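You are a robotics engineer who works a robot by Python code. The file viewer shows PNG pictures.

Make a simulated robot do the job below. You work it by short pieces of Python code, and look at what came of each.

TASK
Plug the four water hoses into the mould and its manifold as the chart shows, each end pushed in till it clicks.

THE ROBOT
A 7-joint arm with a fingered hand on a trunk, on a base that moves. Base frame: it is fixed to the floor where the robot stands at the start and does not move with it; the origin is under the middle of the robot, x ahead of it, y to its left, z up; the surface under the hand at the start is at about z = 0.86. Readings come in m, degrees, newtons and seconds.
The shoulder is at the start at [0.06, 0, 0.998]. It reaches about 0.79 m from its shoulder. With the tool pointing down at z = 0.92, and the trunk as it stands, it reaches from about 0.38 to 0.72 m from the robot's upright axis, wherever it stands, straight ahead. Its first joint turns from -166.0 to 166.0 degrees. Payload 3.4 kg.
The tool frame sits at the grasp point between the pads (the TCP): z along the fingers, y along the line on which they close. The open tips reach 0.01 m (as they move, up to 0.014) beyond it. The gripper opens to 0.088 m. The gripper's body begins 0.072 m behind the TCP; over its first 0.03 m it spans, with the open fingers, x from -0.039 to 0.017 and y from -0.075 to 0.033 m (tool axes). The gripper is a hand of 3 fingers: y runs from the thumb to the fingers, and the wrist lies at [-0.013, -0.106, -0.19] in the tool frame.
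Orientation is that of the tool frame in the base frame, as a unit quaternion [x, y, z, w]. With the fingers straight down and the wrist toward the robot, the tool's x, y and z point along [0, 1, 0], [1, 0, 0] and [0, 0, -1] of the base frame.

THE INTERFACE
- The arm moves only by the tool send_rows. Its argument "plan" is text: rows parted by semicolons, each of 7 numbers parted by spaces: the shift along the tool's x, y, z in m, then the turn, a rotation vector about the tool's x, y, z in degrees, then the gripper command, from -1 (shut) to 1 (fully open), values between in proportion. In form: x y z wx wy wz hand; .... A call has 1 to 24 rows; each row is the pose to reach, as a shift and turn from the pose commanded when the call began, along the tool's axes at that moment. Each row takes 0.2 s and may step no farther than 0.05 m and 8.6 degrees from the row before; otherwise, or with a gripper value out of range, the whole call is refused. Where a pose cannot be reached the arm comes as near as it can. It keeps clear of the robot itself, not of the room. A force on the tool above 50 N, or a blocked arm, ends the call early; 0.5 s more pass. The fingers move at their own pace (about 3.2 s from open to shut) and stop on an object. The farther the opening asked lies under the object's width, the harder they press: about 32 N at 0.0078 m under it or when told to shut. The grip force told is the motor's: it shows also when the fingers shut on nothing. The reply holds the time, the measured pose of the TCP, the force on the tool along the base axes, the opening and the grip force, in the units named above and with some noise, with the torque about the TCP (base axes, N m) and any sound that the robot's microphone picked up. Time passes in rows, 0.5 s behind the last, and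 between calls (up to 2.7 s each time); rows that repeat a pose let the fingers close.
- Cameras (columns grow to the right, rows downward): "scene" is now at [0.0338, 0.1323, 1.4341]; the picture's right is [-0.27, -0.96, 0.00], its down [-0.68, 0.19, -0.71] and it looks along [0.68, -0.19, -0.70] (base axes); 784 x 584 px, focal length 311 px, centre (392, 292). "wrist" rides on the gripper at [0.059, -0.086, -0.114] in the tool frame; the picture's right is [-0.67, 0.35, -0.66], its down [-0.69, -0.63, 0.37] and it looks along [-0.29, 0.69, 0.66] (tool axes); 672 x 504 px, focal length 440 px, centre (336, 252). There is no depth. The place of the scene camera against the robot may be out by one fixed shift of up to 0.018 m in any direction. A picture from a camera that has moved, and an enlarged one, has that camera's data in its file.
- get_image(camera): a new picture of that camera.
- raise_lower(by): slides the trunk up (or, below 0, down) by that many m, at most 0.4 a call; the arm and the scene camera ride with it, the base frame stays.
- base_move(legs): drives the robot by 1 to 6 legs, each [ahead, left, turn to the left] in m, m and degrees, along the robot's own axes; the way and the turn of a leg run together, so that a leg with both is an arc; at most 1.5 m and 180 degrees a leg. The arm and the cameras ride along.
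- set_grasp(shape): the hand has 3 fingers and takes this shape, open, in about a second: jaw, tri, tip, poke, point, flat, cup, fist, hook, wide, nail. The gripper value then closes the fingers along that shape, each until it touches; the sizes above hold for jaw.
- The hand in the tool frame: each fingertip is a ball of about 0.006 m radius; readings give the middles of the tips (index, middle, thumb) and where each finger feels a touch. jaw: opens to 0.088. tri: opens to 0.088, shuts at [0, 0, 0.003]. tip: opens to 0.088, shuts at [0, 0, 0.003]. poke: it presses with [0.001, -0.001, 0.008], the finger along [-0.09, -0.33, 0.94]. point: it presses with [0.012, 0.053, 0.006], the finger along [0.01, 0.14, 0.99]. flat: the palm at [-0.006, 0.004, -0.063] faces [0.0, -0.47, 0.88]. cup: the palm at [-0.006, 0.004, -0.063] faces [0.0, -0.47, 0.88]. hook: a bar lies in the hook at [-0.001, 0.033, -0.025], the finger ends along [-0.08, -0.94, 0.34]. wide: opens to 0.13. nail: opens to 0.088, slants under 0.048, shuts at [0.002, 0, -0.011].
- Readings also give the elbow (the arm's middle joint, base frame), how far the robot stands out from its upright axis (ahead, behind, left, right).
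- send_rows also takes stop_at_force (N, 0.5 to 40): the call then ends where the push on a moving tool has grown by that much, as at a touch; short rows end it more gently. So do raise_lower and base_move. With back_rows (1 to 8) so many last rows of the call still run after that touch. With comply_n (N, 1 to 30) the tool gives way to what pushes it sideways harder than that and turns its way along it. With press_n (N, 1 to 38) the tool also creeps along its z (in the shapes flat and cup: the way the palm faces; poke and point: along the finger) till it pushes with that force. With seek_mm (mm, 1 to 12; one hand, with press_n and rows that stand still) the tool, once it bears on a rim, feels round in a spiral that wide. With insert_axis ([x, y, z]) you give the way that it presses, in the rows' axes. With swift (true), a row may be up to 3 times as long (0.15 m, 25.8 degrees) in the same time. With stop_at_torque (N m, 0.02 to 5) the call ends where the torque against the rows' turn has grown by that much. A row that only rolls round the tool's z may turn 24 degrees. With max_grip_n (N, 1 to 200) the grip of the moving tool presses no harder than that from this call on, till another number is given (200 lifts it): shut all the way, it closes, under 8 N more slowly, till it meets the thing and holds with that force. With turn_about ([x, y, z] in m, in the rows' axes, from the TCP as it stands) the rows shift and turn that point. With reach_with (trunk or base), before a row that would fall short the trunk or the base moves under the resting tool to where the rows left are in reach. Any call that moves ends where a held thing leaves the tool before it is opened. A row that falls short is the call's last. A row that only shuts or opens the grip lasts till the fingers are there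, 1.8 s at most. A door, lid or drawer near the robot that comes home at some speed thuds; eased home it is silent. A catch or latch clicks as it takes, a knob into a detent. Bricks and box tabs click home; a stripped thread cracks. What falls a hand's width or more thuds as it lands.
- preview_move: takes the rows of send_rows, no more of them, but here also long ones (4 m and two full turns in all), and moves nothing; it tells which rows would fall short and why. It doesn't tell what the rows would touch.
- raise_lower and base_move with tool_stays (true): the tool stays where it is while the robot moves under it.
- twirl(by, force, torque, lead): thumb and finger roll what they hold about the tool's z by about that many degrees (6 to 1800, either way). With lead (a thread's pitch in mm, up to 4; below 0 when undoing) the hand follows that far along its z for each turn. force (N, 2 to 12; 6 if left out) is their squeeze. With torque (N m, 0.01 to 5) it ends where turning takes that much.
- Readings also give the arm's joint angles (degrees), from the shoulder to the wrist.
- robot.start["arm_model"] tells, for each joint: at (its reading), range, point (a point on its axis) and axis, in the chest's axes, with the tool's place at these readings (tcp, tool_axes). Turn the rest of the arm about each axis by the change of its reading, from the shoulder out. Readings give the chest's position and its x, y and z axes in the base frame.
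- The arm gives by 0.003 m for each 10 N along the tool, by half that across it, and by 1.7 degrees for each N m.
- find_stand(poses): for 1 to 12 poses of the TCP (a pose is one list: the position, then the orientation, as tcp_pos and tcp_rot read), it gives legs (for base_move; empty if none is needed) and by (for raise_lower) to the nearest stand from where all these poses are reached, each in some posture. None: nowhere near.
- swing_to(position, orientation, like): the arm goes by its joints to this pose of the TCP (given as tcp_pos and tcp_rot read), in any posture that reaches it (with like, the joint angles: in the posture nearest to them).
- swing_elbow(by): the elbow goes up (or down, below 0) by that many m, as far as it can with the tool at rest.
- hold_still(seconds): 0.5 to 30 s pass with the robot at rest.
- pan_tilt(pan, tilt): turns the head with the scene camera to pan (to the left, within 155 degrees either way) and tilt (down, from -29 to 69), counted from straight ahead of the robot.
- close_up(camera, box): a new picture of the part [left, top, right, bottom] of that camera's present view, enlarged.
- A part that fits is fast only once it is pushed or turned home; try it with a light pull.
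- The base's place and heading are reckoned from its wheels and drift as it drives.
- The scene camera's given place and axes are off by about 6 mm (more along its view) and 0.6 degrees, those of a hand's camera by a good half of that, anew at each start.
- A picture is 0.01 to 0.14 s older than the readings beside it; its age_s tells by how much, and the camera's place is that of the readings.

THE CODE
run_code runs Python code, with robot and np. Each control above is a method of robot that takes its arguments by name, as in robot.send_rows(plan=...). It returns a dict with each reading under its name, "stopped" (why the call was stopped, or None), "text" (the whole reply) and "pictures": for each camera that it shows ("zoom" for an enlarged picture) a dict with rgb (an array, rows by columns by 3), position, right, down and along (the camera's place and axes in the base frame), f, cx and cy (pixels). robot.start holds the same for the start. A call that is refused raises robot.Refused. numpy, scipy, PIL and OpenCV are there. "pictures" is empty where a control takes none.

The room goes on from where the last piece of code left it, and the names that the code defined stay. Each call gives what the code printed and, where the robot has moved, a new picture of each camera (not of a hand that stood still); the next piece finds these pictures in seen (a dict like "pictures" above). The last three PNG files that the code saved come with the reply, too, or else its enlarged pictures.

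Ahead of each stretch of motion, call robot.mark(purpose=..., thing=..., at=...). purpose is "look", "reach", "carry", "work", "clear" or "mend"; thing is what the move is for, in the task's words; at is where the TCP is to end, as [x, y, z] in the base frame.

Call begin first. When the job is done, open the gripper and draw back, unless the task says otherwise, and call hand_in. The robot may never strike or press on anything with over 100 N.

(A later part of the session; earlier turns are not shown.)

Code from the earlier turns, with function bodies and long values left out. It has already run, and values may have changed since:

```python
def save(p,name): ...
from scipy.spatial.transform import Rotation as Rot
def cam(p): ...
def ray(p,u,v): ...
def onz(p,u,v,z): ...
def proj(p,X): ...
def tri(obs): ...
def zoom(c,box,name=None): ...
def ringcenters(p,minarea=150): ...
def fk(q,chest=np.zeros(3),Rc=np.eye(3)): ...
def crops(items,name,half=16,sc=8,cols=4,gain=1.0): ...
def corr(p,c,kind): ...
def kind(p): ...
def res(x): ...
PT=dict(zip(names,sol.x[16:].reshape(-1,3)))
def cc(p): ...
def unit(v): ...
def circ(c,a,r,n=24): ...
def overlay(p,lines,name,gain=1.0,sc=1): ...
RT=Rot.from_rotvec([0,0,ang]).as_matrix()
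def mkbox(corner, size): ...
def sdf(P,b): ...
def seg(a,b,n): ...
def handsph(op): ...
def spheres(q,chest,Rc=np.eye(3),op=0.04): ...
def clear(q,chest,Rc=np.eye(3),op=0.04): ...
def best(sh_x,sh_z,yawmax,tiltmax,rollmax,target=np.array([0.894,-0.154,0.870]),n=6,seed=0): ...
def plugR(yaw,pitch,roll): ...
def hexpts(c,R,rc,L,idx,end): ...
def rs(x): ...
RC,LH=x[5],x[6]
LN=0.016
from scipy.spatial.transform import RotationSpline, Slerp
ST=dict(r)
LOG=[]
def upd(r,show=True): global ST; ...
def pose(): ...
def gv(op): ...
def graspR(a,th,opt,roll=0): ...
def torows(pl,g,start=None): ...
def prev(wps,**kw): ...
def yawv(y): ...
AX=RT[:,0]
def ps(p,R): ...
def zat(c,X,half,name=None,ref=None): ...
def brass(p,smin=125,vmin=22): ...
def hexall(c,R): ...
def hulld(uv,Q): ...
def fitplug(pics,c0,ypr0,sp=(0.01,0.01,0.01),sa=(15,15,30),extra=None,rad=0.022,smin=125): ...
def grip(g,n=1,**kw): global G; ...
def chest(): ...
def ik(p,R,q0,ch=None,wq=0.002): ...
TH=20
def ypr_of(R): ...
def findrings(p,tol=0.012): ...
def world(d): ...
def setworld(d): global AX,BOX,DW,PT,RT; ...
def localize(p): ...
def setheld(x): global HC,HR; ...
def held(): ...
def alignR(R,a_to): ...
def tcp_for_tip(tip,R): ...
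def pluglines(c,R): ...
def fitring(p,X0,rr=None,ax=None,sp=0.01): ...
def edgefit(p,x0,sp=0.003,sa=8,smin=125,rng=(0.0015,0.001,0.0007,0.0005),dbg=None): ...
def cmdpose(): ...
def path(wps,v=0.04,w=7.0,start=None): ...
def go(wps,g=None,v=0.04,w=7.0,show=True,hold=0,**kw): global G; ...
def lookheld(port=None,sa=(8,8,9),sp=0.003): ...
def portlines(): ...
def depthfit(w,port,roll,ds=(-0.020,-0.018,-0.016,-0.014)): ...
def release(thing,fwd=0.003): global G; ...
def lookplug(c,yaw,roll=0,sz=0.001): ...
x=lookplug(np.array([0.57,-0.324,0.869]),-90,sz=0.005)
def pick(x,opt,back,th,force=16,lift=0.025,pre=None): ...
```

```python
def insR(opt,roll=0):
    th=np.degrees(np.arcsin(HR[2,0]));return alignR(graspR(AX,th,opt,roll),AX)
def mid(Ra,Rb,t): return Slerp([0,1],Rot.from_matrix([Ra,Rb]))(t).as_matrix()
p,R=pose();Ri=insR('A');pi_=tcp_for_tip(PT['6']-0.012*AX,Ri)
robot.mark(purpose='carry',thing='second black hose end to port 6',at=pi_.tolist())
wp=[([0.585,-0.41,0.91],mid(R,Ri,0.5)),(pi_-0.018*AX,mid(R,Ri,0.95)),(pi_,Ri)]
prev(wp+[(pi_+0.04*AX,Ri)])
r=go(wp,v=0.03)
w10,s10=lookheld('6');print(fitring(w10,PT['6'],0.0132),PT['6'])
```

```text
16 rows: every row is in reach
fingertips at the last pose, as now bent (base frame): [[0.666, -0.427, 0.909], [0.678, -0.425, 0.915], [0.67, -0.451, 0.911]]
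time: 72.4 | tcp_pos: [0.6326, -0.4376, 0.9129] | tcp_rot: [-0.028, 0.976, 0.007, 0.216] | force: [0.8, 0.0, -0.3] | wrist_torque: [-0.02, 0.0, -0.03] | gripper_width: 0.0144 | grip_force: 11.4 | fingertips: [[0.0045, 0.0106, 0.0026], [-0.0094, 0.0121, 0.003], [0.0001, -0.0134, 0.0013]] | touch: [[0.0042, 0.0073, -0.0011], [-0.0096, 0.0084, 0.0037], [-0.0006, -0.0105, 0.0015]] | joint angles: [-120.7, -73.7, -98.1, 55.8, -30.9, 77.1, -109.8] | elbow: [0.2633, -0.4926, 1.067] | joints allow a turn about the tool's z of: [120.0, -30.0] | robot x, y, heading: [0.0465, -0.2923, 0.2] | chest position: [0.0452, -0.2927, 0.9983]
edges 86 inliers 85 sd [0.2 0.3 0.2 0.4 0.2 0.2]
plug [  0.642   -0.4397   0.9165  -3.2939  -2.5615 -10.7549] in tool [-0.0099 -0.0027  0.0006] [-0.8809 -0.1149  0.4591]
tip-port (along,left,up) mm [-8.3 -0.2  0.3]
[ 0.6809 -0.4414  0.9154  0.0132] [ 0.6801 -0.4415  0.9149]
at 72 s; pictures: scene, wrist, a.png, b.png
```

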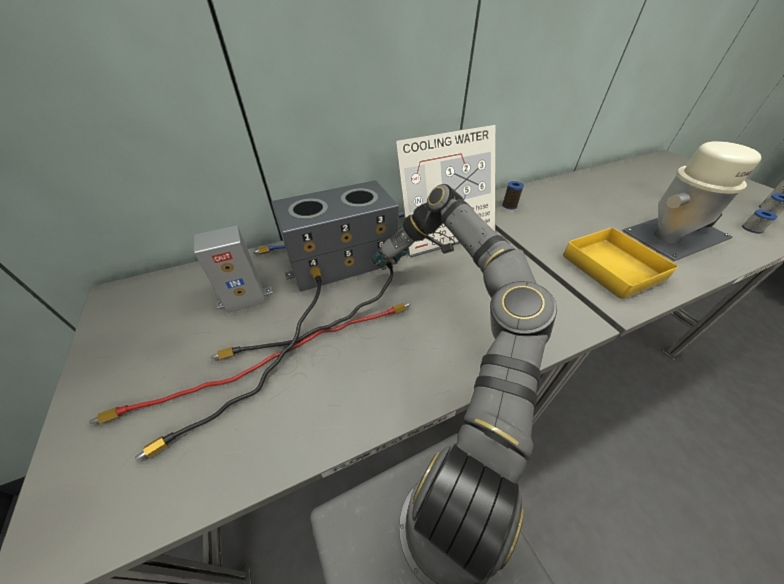

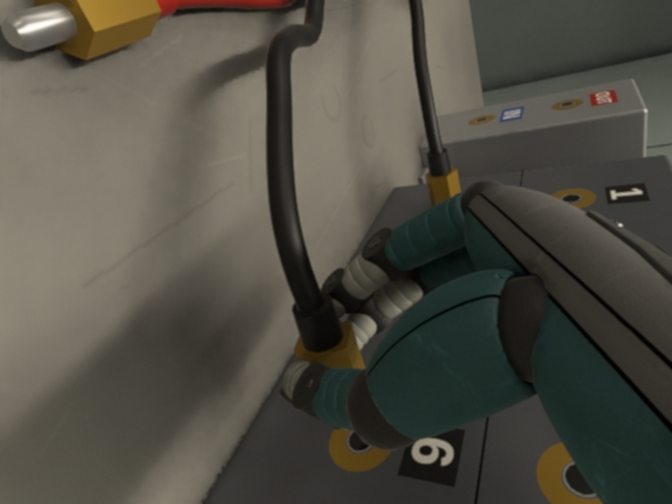

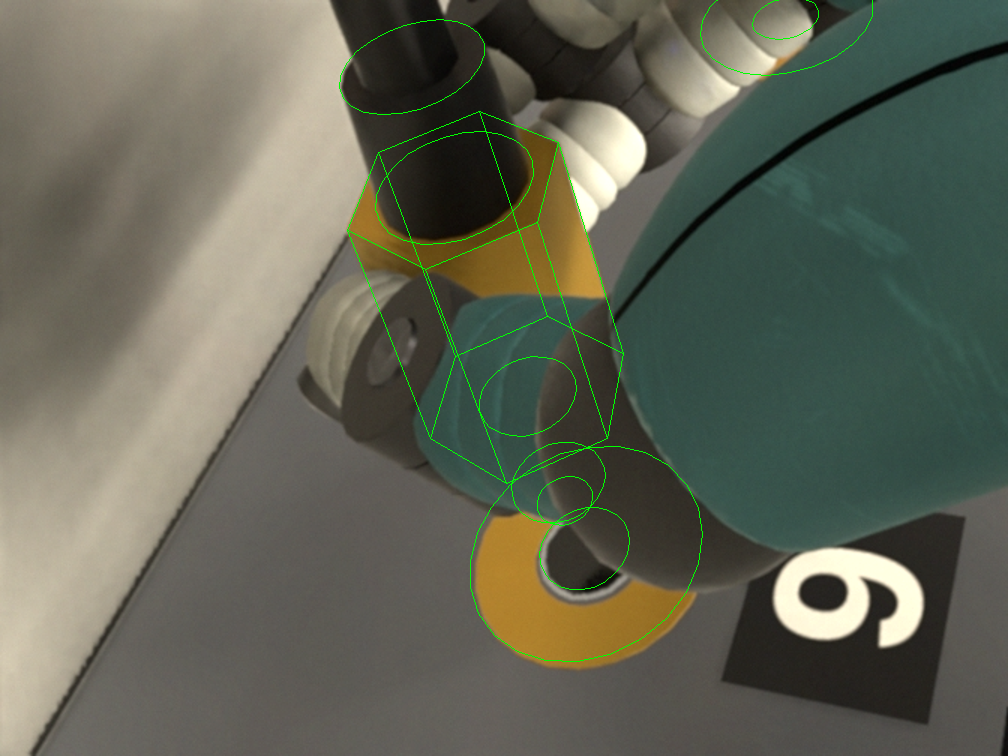

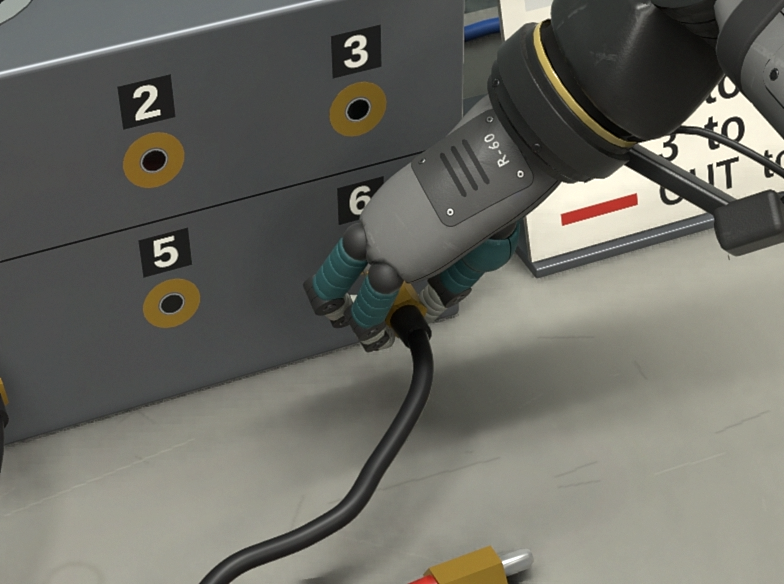

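```python
def feed(port,P=None,depth=0.0105):
    P=PT[port] if P is None else P
    p,R=pose();Ri=alignR(R,AX);pe=tcp_for_tip(P+depth*AX,Ri)
    robot.mark(purpose='work',thing='push the hose end into port %s till it clicks'%port,at=(pe+0.006*AX).tolist())
    return go([(tcp_for_tip(P-0.002*AX,Ri),Ri),(pe,Ri)],v=0.003,w=1.5,stop_at_force=7)
def lookin(port):
    c,Rp=held();w=zat('wrist',c+0.012*Rp[:,0],140);x=edgefit(w,np.r_[c,ypr_of(Rp)],rng=(0.0025,0.0015,0.001,0.0007,0.0005));setheld(x);c,Rp=held()
    tip=RT.T@(c+Rp[:,0]*(LH/2+LN)-PT[port])*1000;print('plug',x[3:],'tip-port mm',tip.round(1),'in tool',HC)
    overlay(w,pluglines(c,Rp)+portlines(),'a.png',1.7,sc=1.2);return tip
r=feed('6',PT['6']+[0.0004,0,0.0002]);tip=lookin('6')
```

```text
time: 74.9 | tcp_pos: [0.6506, -0.441, 0.9102] | tcp_rot: [-0.044, 0.971, 0.01, 0.237] | force: [-5.2, -0.2, -4.0] | wrist_torque: [-0.04, -0.03, -0.04] | gripper_width: 0.0125 | grip_force: 15.9 | fingertips: [[0.0045, 0.0076, 0.0022], [-0.0091, 0.0108, 0.0027], [-0.0003, -0.0102, 0.0013]] | touch: [[0.0049, 0.0048, 0.0], [-0.01, 0.0076, 0.0009], [-0.0002, -0.0064, 0.0006]] | joint angles: [-126.4, -76.2, -98.1, 46.3, -31.8, 79.8, -114.9] | elbow: [0.2855, -0.4746, 1.053] | joints allow a turn about the tool's z of: [260.0, -20.0] | robot x, y, heading: [0.0464, -0.2923, 0.2] | chest position: [0.0449, -0.2928, 0.9983]
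edges 38 inliers 32 sd [0.4 0.3 0.3 0.3 0.5 0.6]
plug [-8.7499  3.9287 -7.7087] tip-port mm [13.  -3.1  1.7] in tool [-0.0134 -0.0005  0.0021]
at 75 s; pictures: scene, wrist, a.png
```

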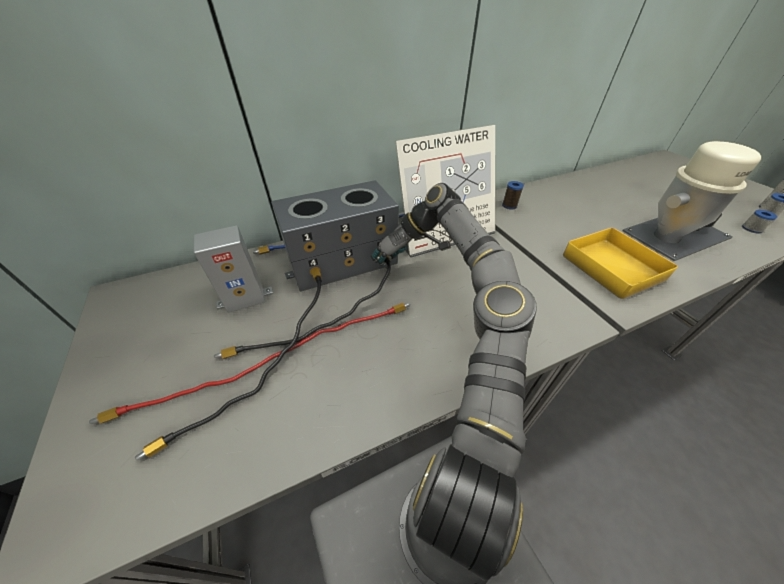

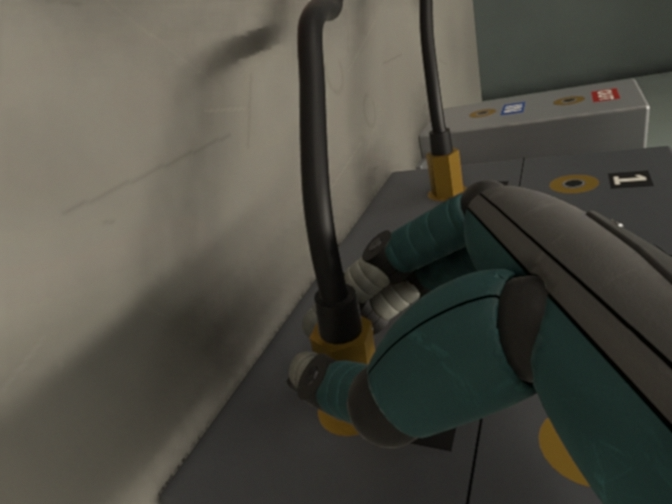

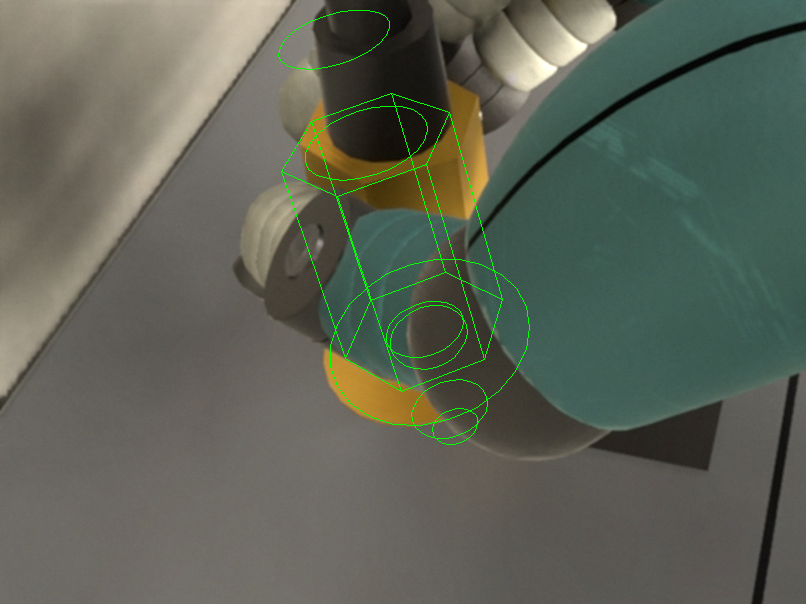

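```python
def refit(w,c,ypr,rad=0.012,sa=(10,10,20),sp=0.004):
    x=fitplug([w],c,ypr,sp=(sp,)*3,sa=sa,rad=rad);return edgefit(w,x)
c,Rp=held();w=zat('wrist',c,120)
x=refit(w,PT['6']-0.022*AX+[0,0,0.004],[-5,-8,-15]);print(x);setheld(x);c,Rp=held()
print(RT.T@(c+Rp[:,0]*(LH/2+LN)-PT['6'])*1000,HC,HR[:,0])
overlay(w,pluglines(c,Rp)+portlines(),'a.png',1.7,sc=1.5)
s10=zat('scene',c,66);overlay(s10,[],'b.png',1.5,sc=1.4)
```

```text
edges 88 inliers 87 sd [0.2 0.2 0.1 0.3 0.2 0.2]
[ 0.6579 -0.4408  0.9174 -3.169  -6.5503 -7.3177]
[ 7.5155 -0.8066 -0.8434] [-0.0098 -0.0005 -0.0031] [-0.8198 -0.1439  0.5542]
at 75 s; pictures: a.png, b.png
```

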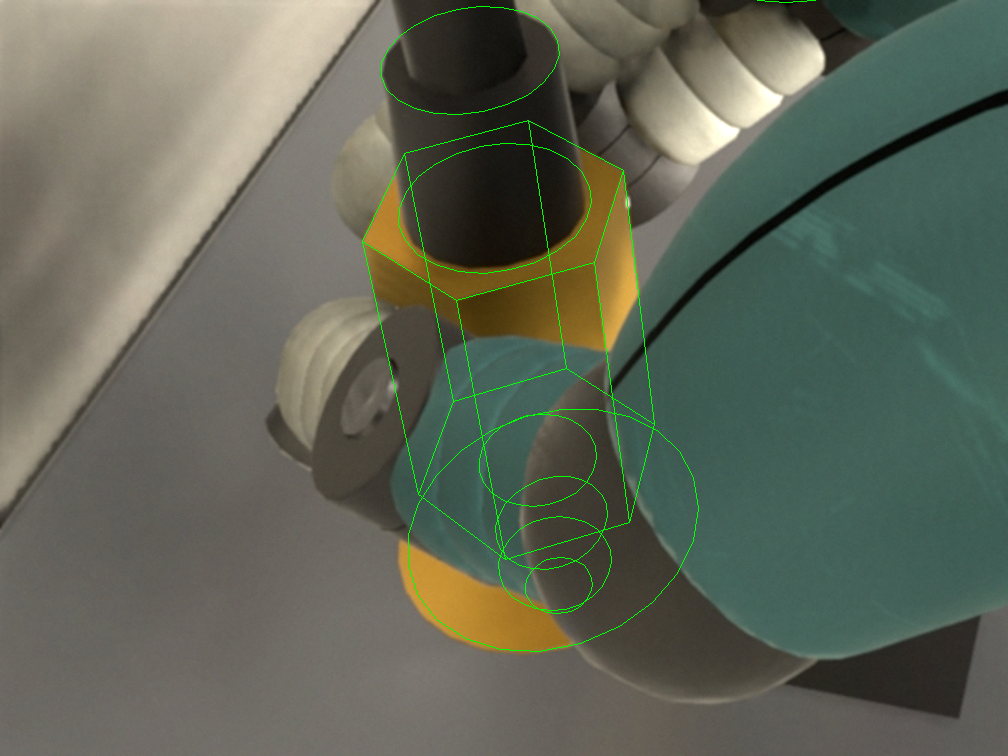

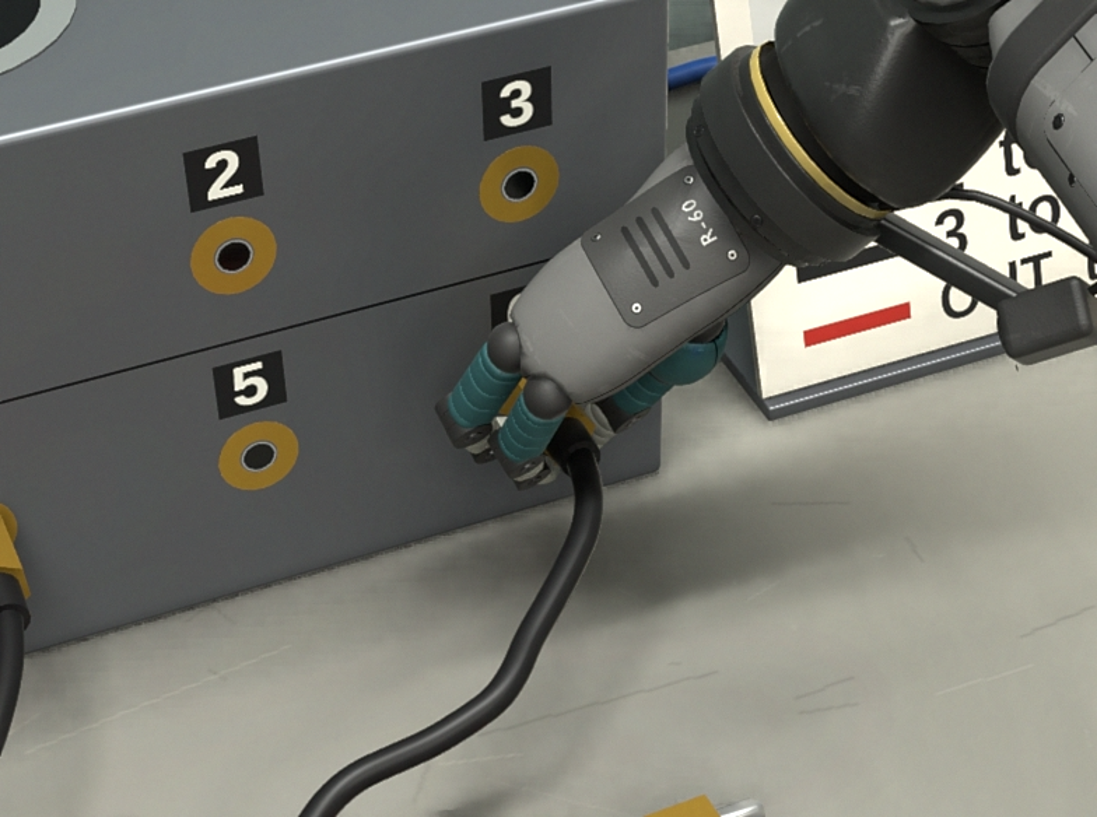

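```python
pc,Rc=cmdpose();print(pc)
r=go([(pc+[0.0005,-0.0007,-0.004],None),(pc+[0.003,-0.0008,-0.005],None)],v=0.002,stop_at_force=10)
c,Rp=held();w=zat('wrist',c,120)
x=refit(w,c,ypr_of(Rp));print(x);setheld(x);c,Rp=held()
print(RT.T@(c+Rp[:,0]*(LH/2+LN)-PT['6'])*1000,HC,HR[:,0])
overlay(w,pluglines(c,Rp)+portlines(),'a.png',1.7,sc=1.2)
```

```text
[ 0.6514 -0.4384  0.9113]
time: 76.3 | tcp_pos: [0.6551, -0.4399, 0.9037] | tcp_rot: [-0.045, 0.97, 0.01, 0.237] | force: [-7.9, 0.9, -7.7] | wrist_torque: [-0.07, -0.04, 0.04] | gripper_width: 0.0055 | grip_force: 16.3 | fingertips: [[0.0051, 0.0029, 0.0018], [-0.0106, 0.0063, 0.003], [0.0008, -0.0064, 0.0004]] | touch: [[0.0046, 0.0103, -0.0143], [-0.0103, 0.0041, 0.0017], [-0.0003, -0.0046, -0.0049]] | joint angles: [-127.5, -77.1, -98.5, 44.6, -32.2, 80.0, -115.7] | elbow: [0.2868, -0.472, 1.053] | joints allow a turn about the tool's z of: [260.0, -10.0] | robot x, y, heading: [0.0464, -0.2923, 0.2] | chest position: [0.0449, -0.2926, 0.9983]
edges 52 inliers 50 sd [0.3 0.4 0.3 0.5 0.4 0.5]
[ 0.6589 -0.4403  0.9187 -3.5447 -7.1422 -6.8317]
[ 8.5055 -0.472   0.1389] [-0.0103 -0.0008 -0.0116] [-0.8126 -0.1521  0.5626]
at 76 s; pictures: scene, wrist, a.png
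```

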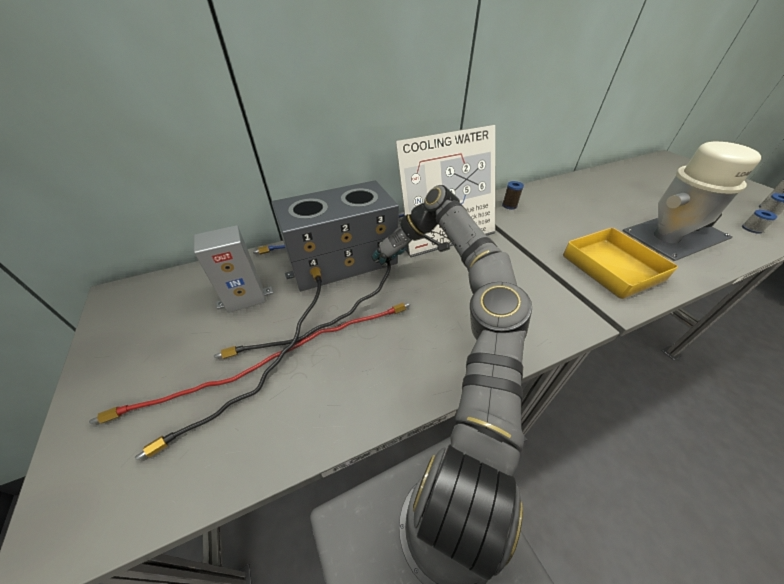

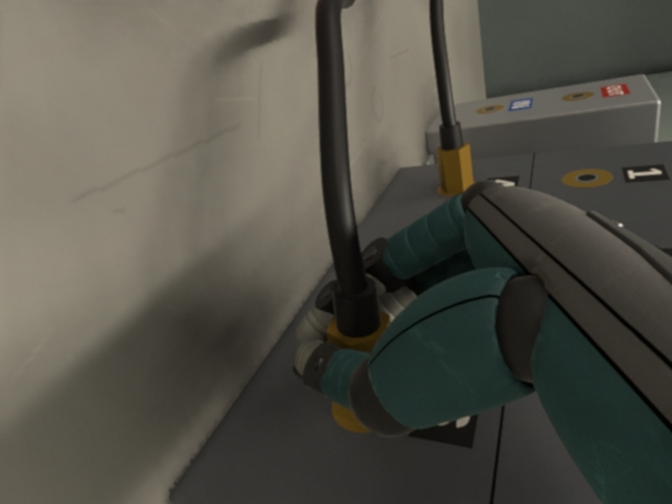

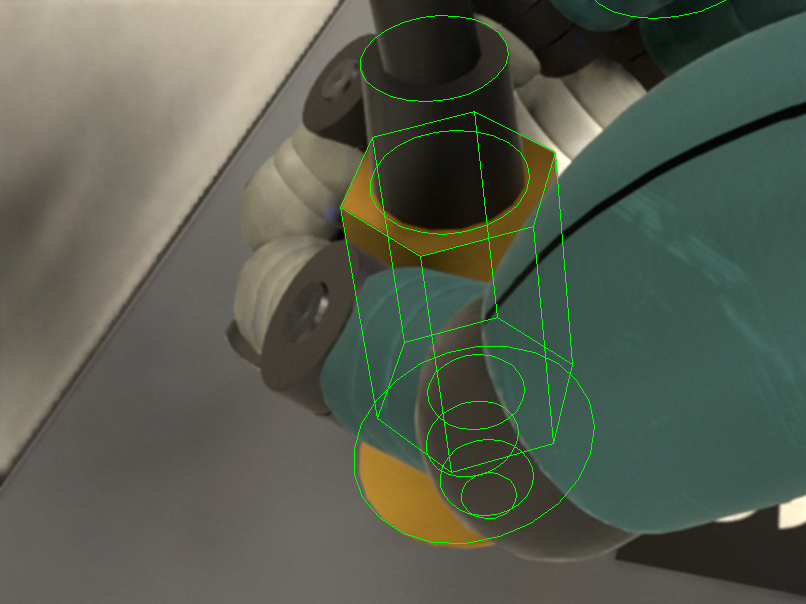

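```python
pb=np.array([0.640,-0.4392,0.918]);Rb=graspR(AX,28,'A')
robot.mark(purpose='mend',thing='grip behind the hex of the black hose end in port 6',at=pb.tolist())
st=cmdpose();G=gv(0.026);p0=st[0]-0.002*AX
pl=[(p0,st[1]),(p0+[0,0,0.002],st[1]),(p0+[-0.001,0,0.004],st[1])]
p1=pl[-1][0];pl+=[(p1+(pb-p1)*t,mid(st[1],Rb,t)) for t in(0.2,0.5,0.8,0.95,1)]
r=upd(robot.send_rows(plan=torows(pl,G,st)))
w=zat('wrist',PT['6']-0.022*AX,120)
x=refit(w,PT['6']-0.022*AX,[-4,0,-7]);print(x);setheld(x);c,Rp=held()
print(RT.T@(c+Rp[:,0]*(LH/2+LN)-PT['6'])*1000,HC,HR[:,0])
overlay(w,pluglines(c,Rp)+portlines(),'a.png',1.7,sc=1.2)
```

```text
time: 78.2 | tcp_pos: [0.6411, -0.44, 0.9174] | tcp_rot: [0.011, 0.97, -0.002, 0.241] | force: [0.1, 0.5, 0.3] | wrist_torque: [0.01, -0.02, -0.02] | gripper_width: 0.0275 | grip_force: 0.0 | fingertips: [[0.005, 0.0193, 0.0038], [-0.0089, 0.0188, 0.0033], [-0.0001, -0.0198, 0.0019]] | joint angles: [-118.1, -73.3, -97.3, 60.0, -31.6, 70.6, -107.2] | elbow: [0.2511, -0.4977, 1.0708] | joints allow a turn about the tool's z of: [270.0, -40.0] | robot x, y, heading: [0.0465, -0.2924, 0.2] | chest position: [0.045, -0.2928, 0.9983]
edges 112 inliers 108 sd [0.2 0.2 0.2 0.3 0.2 0.2]
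[ 0.6568 -0.4398  0.914  -4.8646  2.8731 -5.0524]
[ 6.5187 -0.7142  0.6074] [-0.0122  0.0005  0.0104] [-0.9044 -0.0624  0.4221]
at 78 s; pictures: scene, wrist, a.png
```

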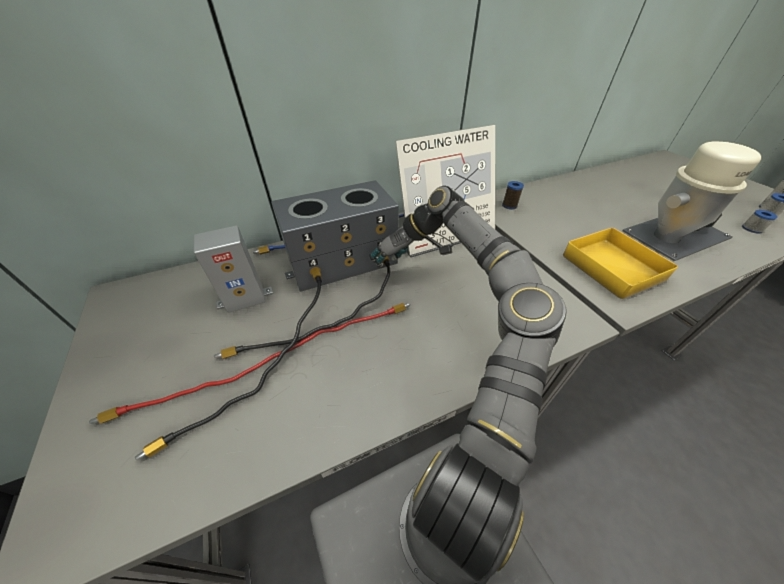

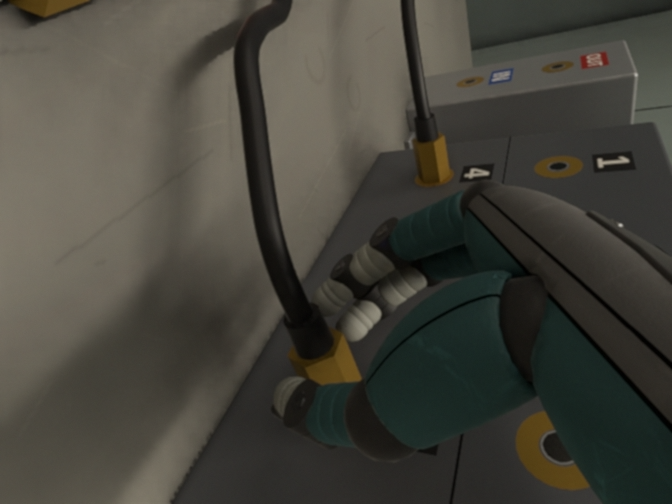

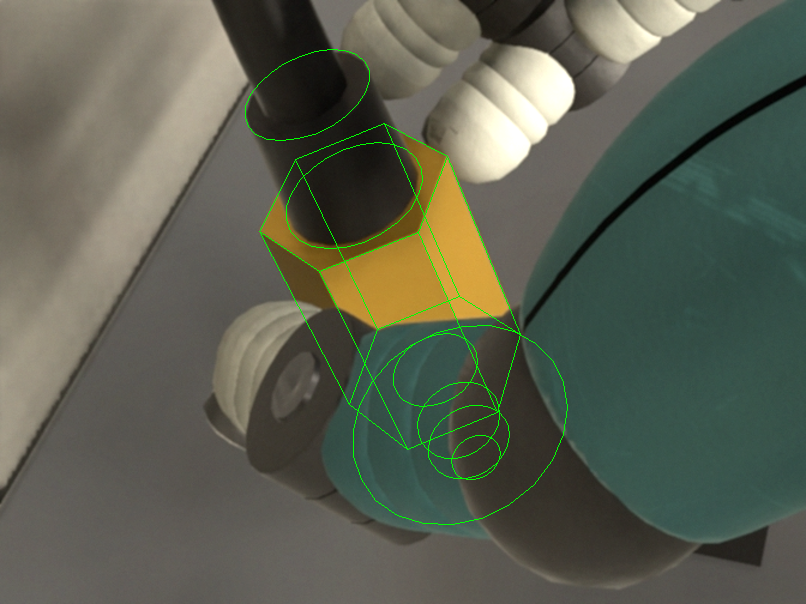

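```python
pb=np.array([0.638,-0.4388,0.917]);G=-1
r=upd(robot.send_rows(plan=torows([(pb,Rb)]*5,G,cmdpose()),max_grip_n=200))
if ST['grip_force']>15 and ST['gripper_width']>0.003:
    robot.mark(purpose='work',thing='push black hose end into port 6 till it clicks',at=[0.652,-0.4395,0.918])
    pe=np.array([0.6612,-0.4395,0.9178])
    r=go([(pb+[0.005,-0.0003,0.0008],None),(pe,None)],v=0.003,stop_at_force=33)
w10=zat('wrist',PT['6']-0.02*AX,140);overlay(w10,pluglines(PT['6']-0.014*AX,plugR(-1.4,0,-5))+portlines(),'a.png',1.7,sc=1.2)
s10=zat('scene',PT['6']-0.02*AX,66,'b.png')
```

```text
time: 79.9 | tcp_pos: [0.6374, -0.4393, 0.9168] | tcp_rot: [0.011, 0.97, -0.002, 0.241] | force: [0.5, -0.6, 0.3] | mean force: [-0.68, 0.45, 0.66] | wrist_torque: [0.04, 0.05, -0.04] | gripper_width: 0.0087 | grip_force: 31.8 | fingertips: [[0.0038, 0.0067, 0.0015], [-0.0059, 0.0101, 0.0023], [0.0011, -0.0107, 0.0006]] | touch: [[0.0056, 0.0049, 0.0049], [-0.0036, 0.0062, 0.0062], [-0.0007, -0.009, 0.0057]] | joint angles: [-117.2, -73.1, -97.2, 61.6, -31.5, 70.0, -106.9] | elbow: [0.2464, -0.5022, 1.0699] | joints allow a turn about the tool's z of: [270.0, -50.0] | robot x, y, heading: [0.0465, -0.2923, 0.2] | chest position: [0.0449, -0.2927, 0.9983]
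time: 82.4 | tcp_pos: [0.6485, -0.4384, 0.9246] | tcp_rot: [0.009, 0.973, -0.002, 0.232] | force: [-9.4, 4.4, 5.2] | wrist_torque: [0.09, 0.14, -0.02] | gripper_width: 0.0061 | grip_force: 32.2 | fingertips: [[0.0057, 0.0051, 0.0021], [-0.0048, 0.0086, 0.0028], [0.0033, -0.0099, 0.0014]] | touch: [[0.0046, 0.0039, 0.006], [0.0001, 0.0077, 0.0057], [0.0007, -0.01, 0.0059]] | joint angles: [-122.0, -73.5, -97.7, 54.1, -31.8, 73.9, -107.1] | elbow: [0.2652, -0.4881, 1.0693] | joints allow a turn about the tool's z of: [250.0, -30.0] | robot x, y, heading: [0.0468, -0.2923, 0.3] | chest position: [0.0435, -0.2932, 0.9981] | heard: snap | stopped in row 9: the force on the tool changed by as much as was asked; the commanded pose now lies on the row's line, as far along as the tool got
STOPPED stopped in row 9: the force on the tool changed by as much as was asked; the commanded pose now lies on the row's line, as far along as the tool got
at 82 s; pictures: scene, wrist, a.png, b.png
```

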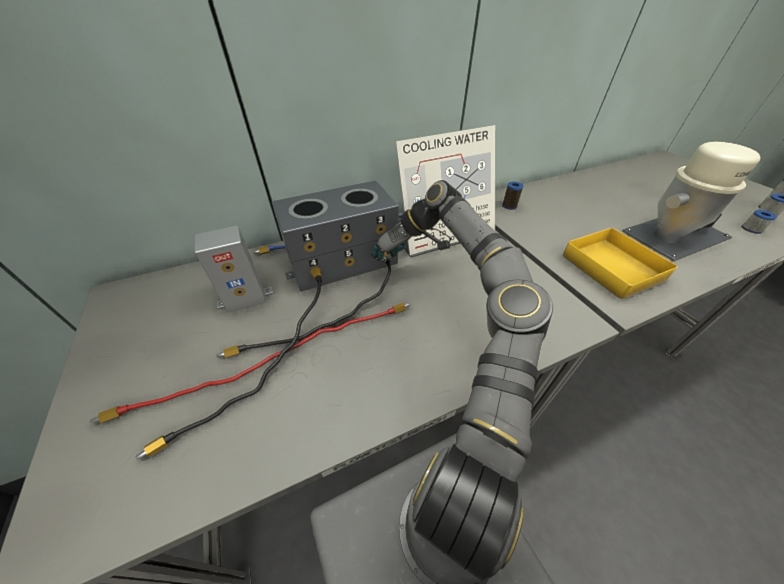

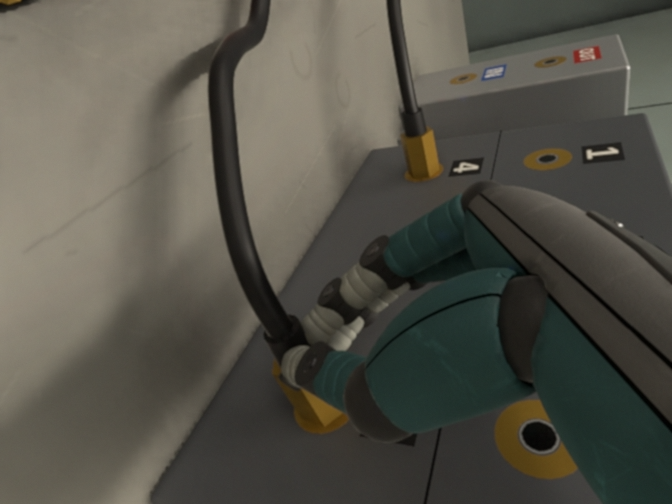

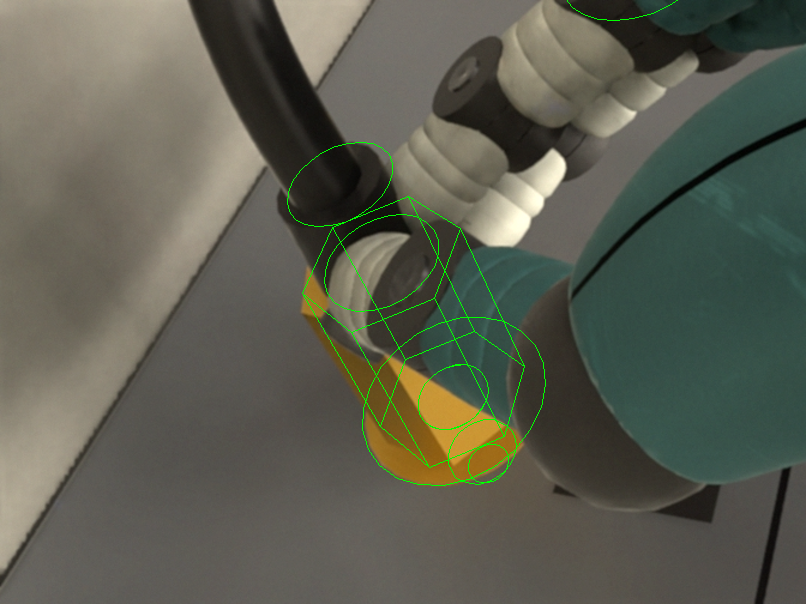

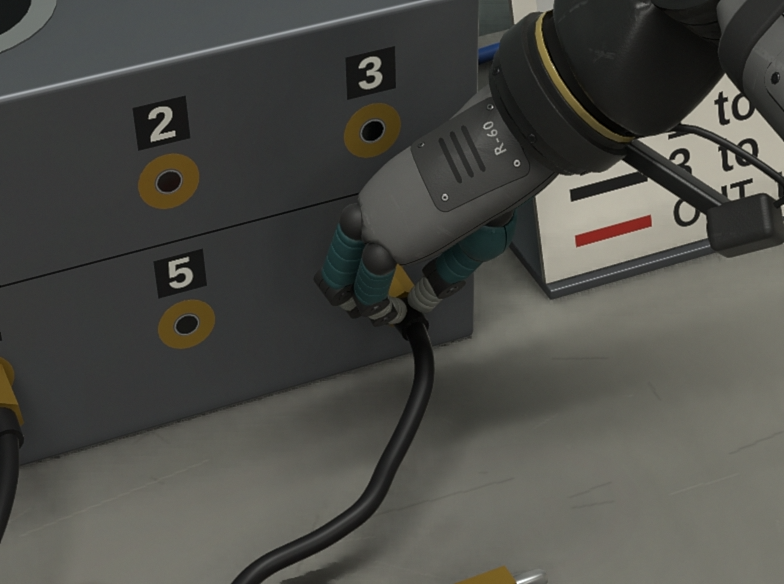

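```python
pc,Rc=cmdpose();print(pc)
robot.mark(purpose='work',thing='light pull on the black hose end in port 6',at=[0.642,-0.4385,0.92])
r=go([([0.6415,-0.4385,0.9195],None)],v=0.004)
w10=zat('wrist',PT['6']-0.02*AX,140);overlay(w10,pluglines(PT['6']-0.014*AX,plugR(-1.4,0,-5))+portlines(),'a.png',1.7)
sf=robot.get_image(camera='scene')['pictures']['scene']
def sceneplug(u,v,yaw,name=None,ref=None):
    ref=ref or robot.get_image(camera='scene')['pictures']['scene']
    c=onz(cc(ref),u,v,0.8685);s=zat('scene',c,66,ref=ref)
    x=fitplug([s],c,[yaw,0,0],sp=(.02,.02,.0003),sa=(25,1,12),rad=0.025);x=edgefit(s,x,sp=(.003,.003,.0003),sa=(5,1,5));x[2]+=0.001;print('scene plug',x)
    if name: overlay(s,pluglines(x[:3]-[0,0,0.001],plugR(*x[3:])),name,1.3)
    return x
xb1=sceneplug(226,352,90,'b.png',sf);xb2=sceneplug(154,446,105,'c.png',sf)
```

```text
[ 0.6504 -0.4403  0.9193]
time: 83.3 | tcp_pos: [0.6454, -0.4389, 0.9238] | tcp_rot: [0.016, 0.97, -0.001, 0.244] | force: [9.9, 1.3, 8.5] | wrist_torque: [0.13, -0.02, -0.11] | gripper_width: 0.0058 | grip_force: 31.7 | fingertips: [[0.0041, 0.004, 0.0023], [-0.0048, 0.0086, 0.0028], [0.0021, -0.0098, 0.002]] | touch: [[0.0052, 0.0034, 0.0048], [-0.0019, 0.0056, 0.0076], [-0.0022, -0.0102, 0.0077]] | joint angles: [-118.4, -73.1, -96.8, 59.6, -31.6, 70.4, -106.5] | elbow: [0.2504, -0.4941, 1.0694] | joints allow a turn about the tool's z of: [270.0, -40.0] | robot x, y, heading: [0.0467, -0.2924, 0.2] | chest position: [0.0456, -0.2927, 0.9973]
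edges 105 inliers 82 sd [0.3 0.1 0.3 0.3 0.4 0.1]
scene plug [ 0.56   -0.0364  0.8695 88.4096  1.3233 -6.5021]
edges 186 inliers 172 sd [0.2 0.1 0.3 0.2 0.2 0.2]
scene plug [  0.4113   0.0989   0.8703 105.4085   0.5342 -26.1448]
at 83 s; pictures: scene, wrist, a.png, b.png, c.png
```

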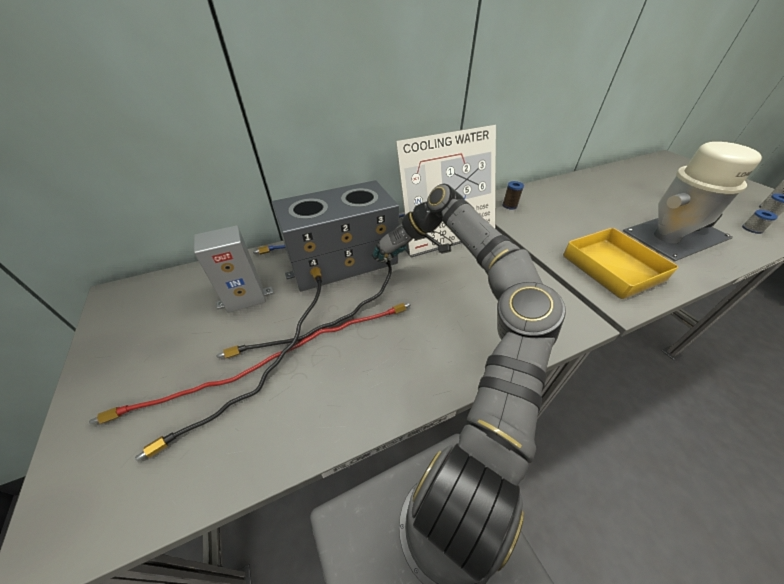

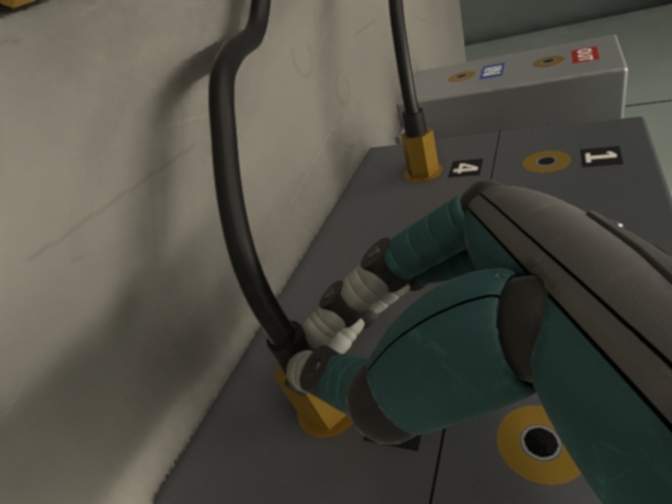

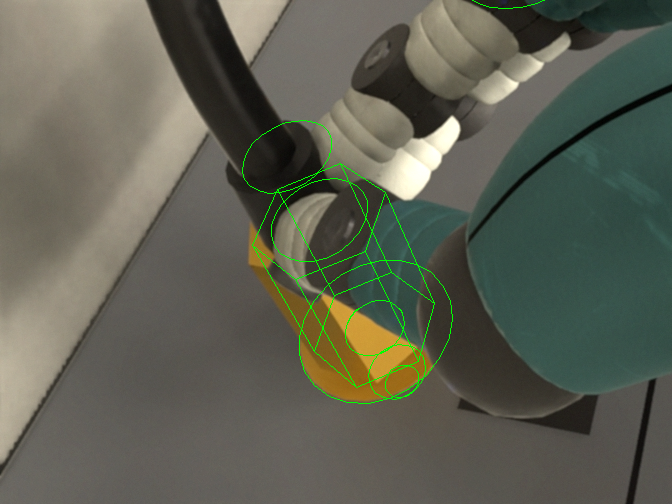

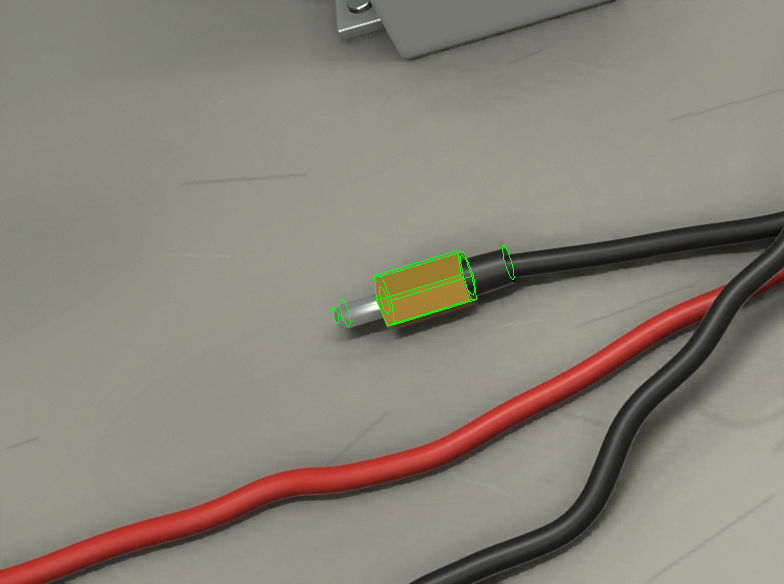

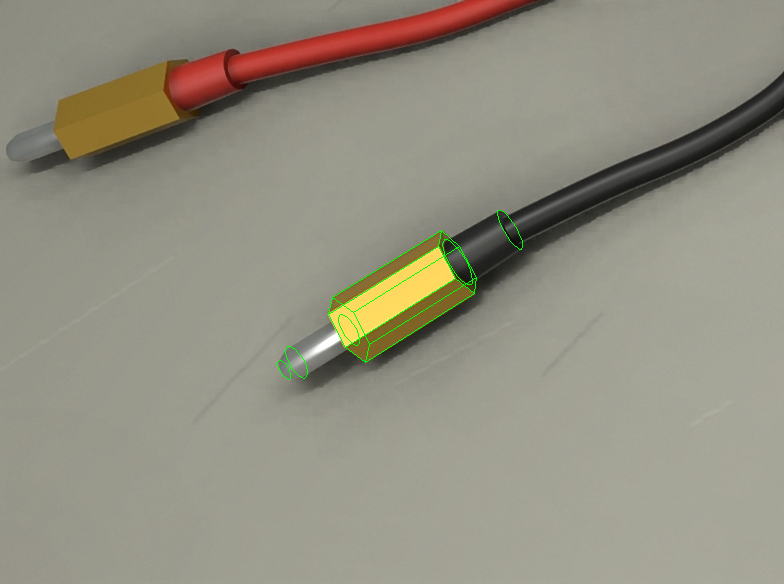

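```python
OPN=0.032
release('black hose end in port 6')
p,R=pose()
cP=xb2[:3].copy();aP=yawv(xb2[3]);Rg=graspR(aP,8,'B')
r=go([(p+[-0.012,0,0.028],R),([0.56,-0.40,1.01],mid(R,Rg,0.2))])
q,e=ik(cP+[0,0,0.07],Rg,[-55,20,0,100,0,30,-40]);print(q,e)
for t in np.linspace(0,1,9):
    o=fk(np.array(ST['joint angles'])*(1-t)+q*t,*chest());print(o[0],o[2][3])
prev([(cP+[0,0,0.05],Rg)])
```

```text
time: 86.1 | tcp_pos: [0.56, -0.4026, 1.0097] | tcp_rot: [0.142, 0.972, 0.008, 0.189] | force: [0.4, 0.4, 0.3] | wrist_torque: [0.01, 0.02, -0.02] | gripper_width: 0.0332 | grip_force: 0.1 | fingertips: [[0.0054, 0.0221, 0.003], [-0.0096, 0.0229, 0.0034], [-0.0004, -0.0228, 0.0021]] | joint angles: [-96.0, -57.1, -86.2, 87.8, -23.5, 62.5, -81.7] | elbow: [0.1625, -0.5052, 1.1426] | joints allow a turn about the tool's z of: [80.0, -110.0] | robot x, y, heading: [0.0465, -0.2923, 0.2] | chest position: [0.045, -0.2934, 0.9972]
[-85.1123  17.1081 -32.5433 102.9175 -18.0492  30.575   56.7096] 1.6065636153117688e-05
[ 0.5601 -0.4038  1.0093] [ 0.1626 -0.5063  1.1409]
[ 0.5601 -0.3584  1.0702] [ 0.1547 -0.4791  1.177 ]
[ 0.5539 -0.2973  1.1146] [ 0.1473 -0.4459  1.2075]
[ 0.5422 -0.2249  1.1389] [ 0.141  -0.4077  1.2315]
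[ 0.5256 -0.1471  1.1407] [ 0.136  -0.366   1.2482]
[ 0.5043 -0.0701  1.1195] [ 0.1326 -0.322   1.2573]
[0.4783 0.0001 1.0767] [ 0.131  -0.2773  1.2585]
[0.4473 0.0579 1.0154] [ 0.1312 -0.2333  1.2519]
[0.4113 0.0989 0.9403] [ 0.1329 -0.1914  1.238 ]
16 rows: every row is in reach
fingertips at the last pose, as now bent (base frame): [[0.43, 0.112, 0.918], [0.435, 0.098, 0.916], [0.388, 0.095, 0.918]]
at 86 s; pictures: scene, wrist
```

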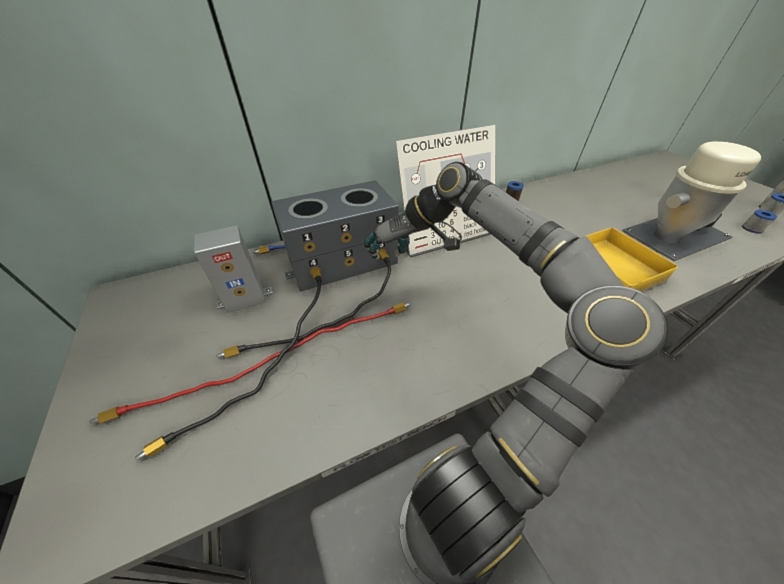

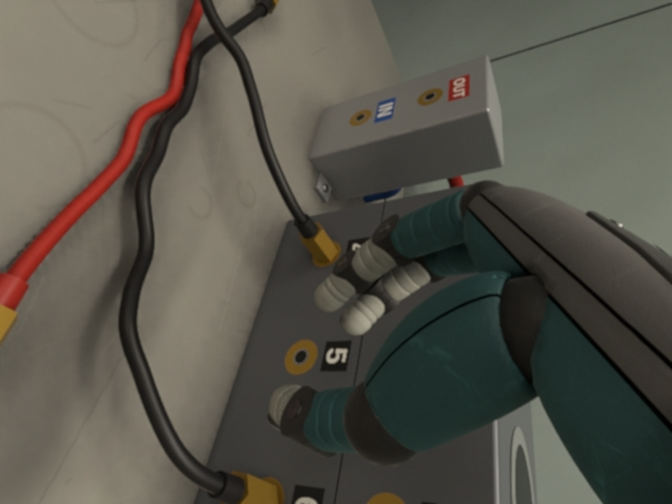

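```python
wA=zoom('wrist',[300,100,520,260]);overlay(wA,[PT[k] for k in('mbl','mtl','Mbr','Mtr','Mtr_back')],'a.png',1.5,sc=1.5)
wAf=robot.get_image(camera='wrist')['pictures']['wrist']
sA=zoom('scene',[185,200,325,315]);overlay(sA,[],'b.png',1.3,sc=1.3)
```

```text
at 86 s; pictures: a.png, b.png
```

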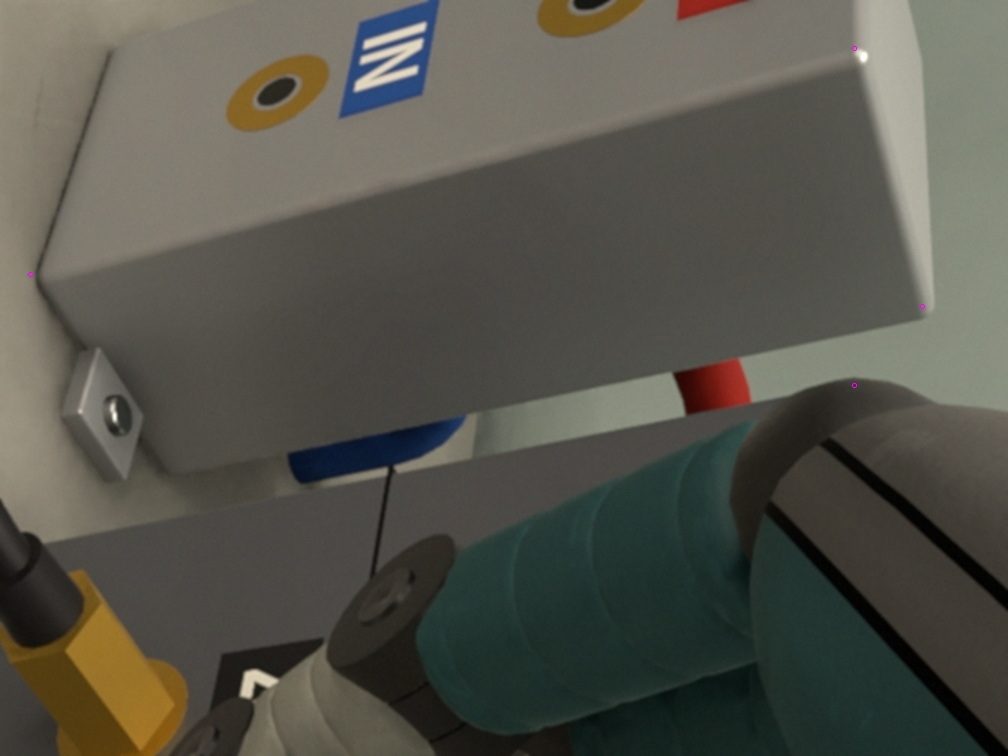

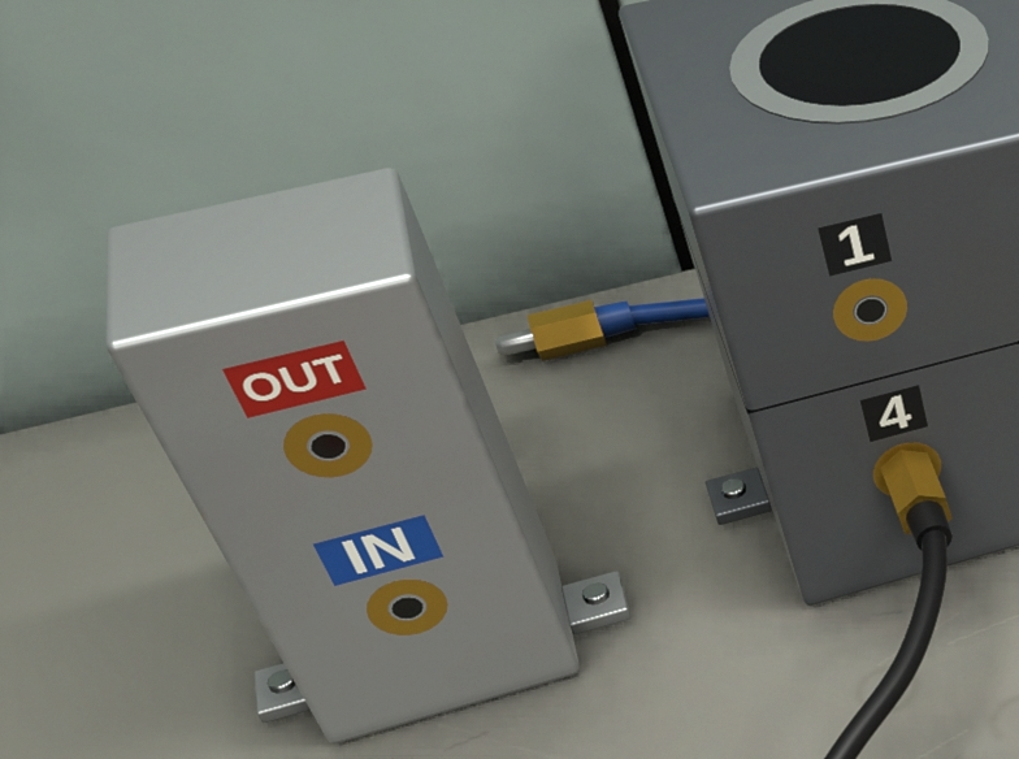

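```python
robot.mark(purpose='reach',thing='black hose, end for port 3',at=(cP-0.009*aP).tolist())
pa=cP-0.009*aP+[0,0,0.06]
r=upd(robot.swing_to(position=pa.tolist(),orientation=Rot.from_matrix(Rg).as_quat().tolist(),like=[-60,16,-5,103,-30,30,65]))
x=lookplug(cP,xb2[3],xb2[5],sz=0.002)
```

```text
time: 89.1 | tcp_pos: [0.4126, 0.0917, 0.93] | tcp_rot: [0.604, 0.794, 0.042, -0.056] | force: [-0.4, 0.6, 0.0] | wrist_torque: [-0.01, 0.01, 0.04] | gripper_width: 0.0332 | grip_force: 0.1 | fingertips: [[0.0054, 0.0221, 0.003], [-0.0096, 0.0229, 0.0034], [-0.0004, -0.0228, 0.0021]] | joint angles: [-63.7, 14.7, -9.1, 105.5, -31.7, 30.1, 66.2] | elbow: [0.153, -0.205, 1.2414] | robot x, y, heading: [0.0465, -0.2923, 0.2] | chest position: [0.045, -0.2931, 0.9984]
edges 184 inliers 183 sd [0.1 0.  0.2 0.1 0.2 0.1]
plug on table [  0.4127   0.0976   0.8714 104.9358   0.0105 -25.5673]
at 89 s; pictures: scene, wrist, a.png
```

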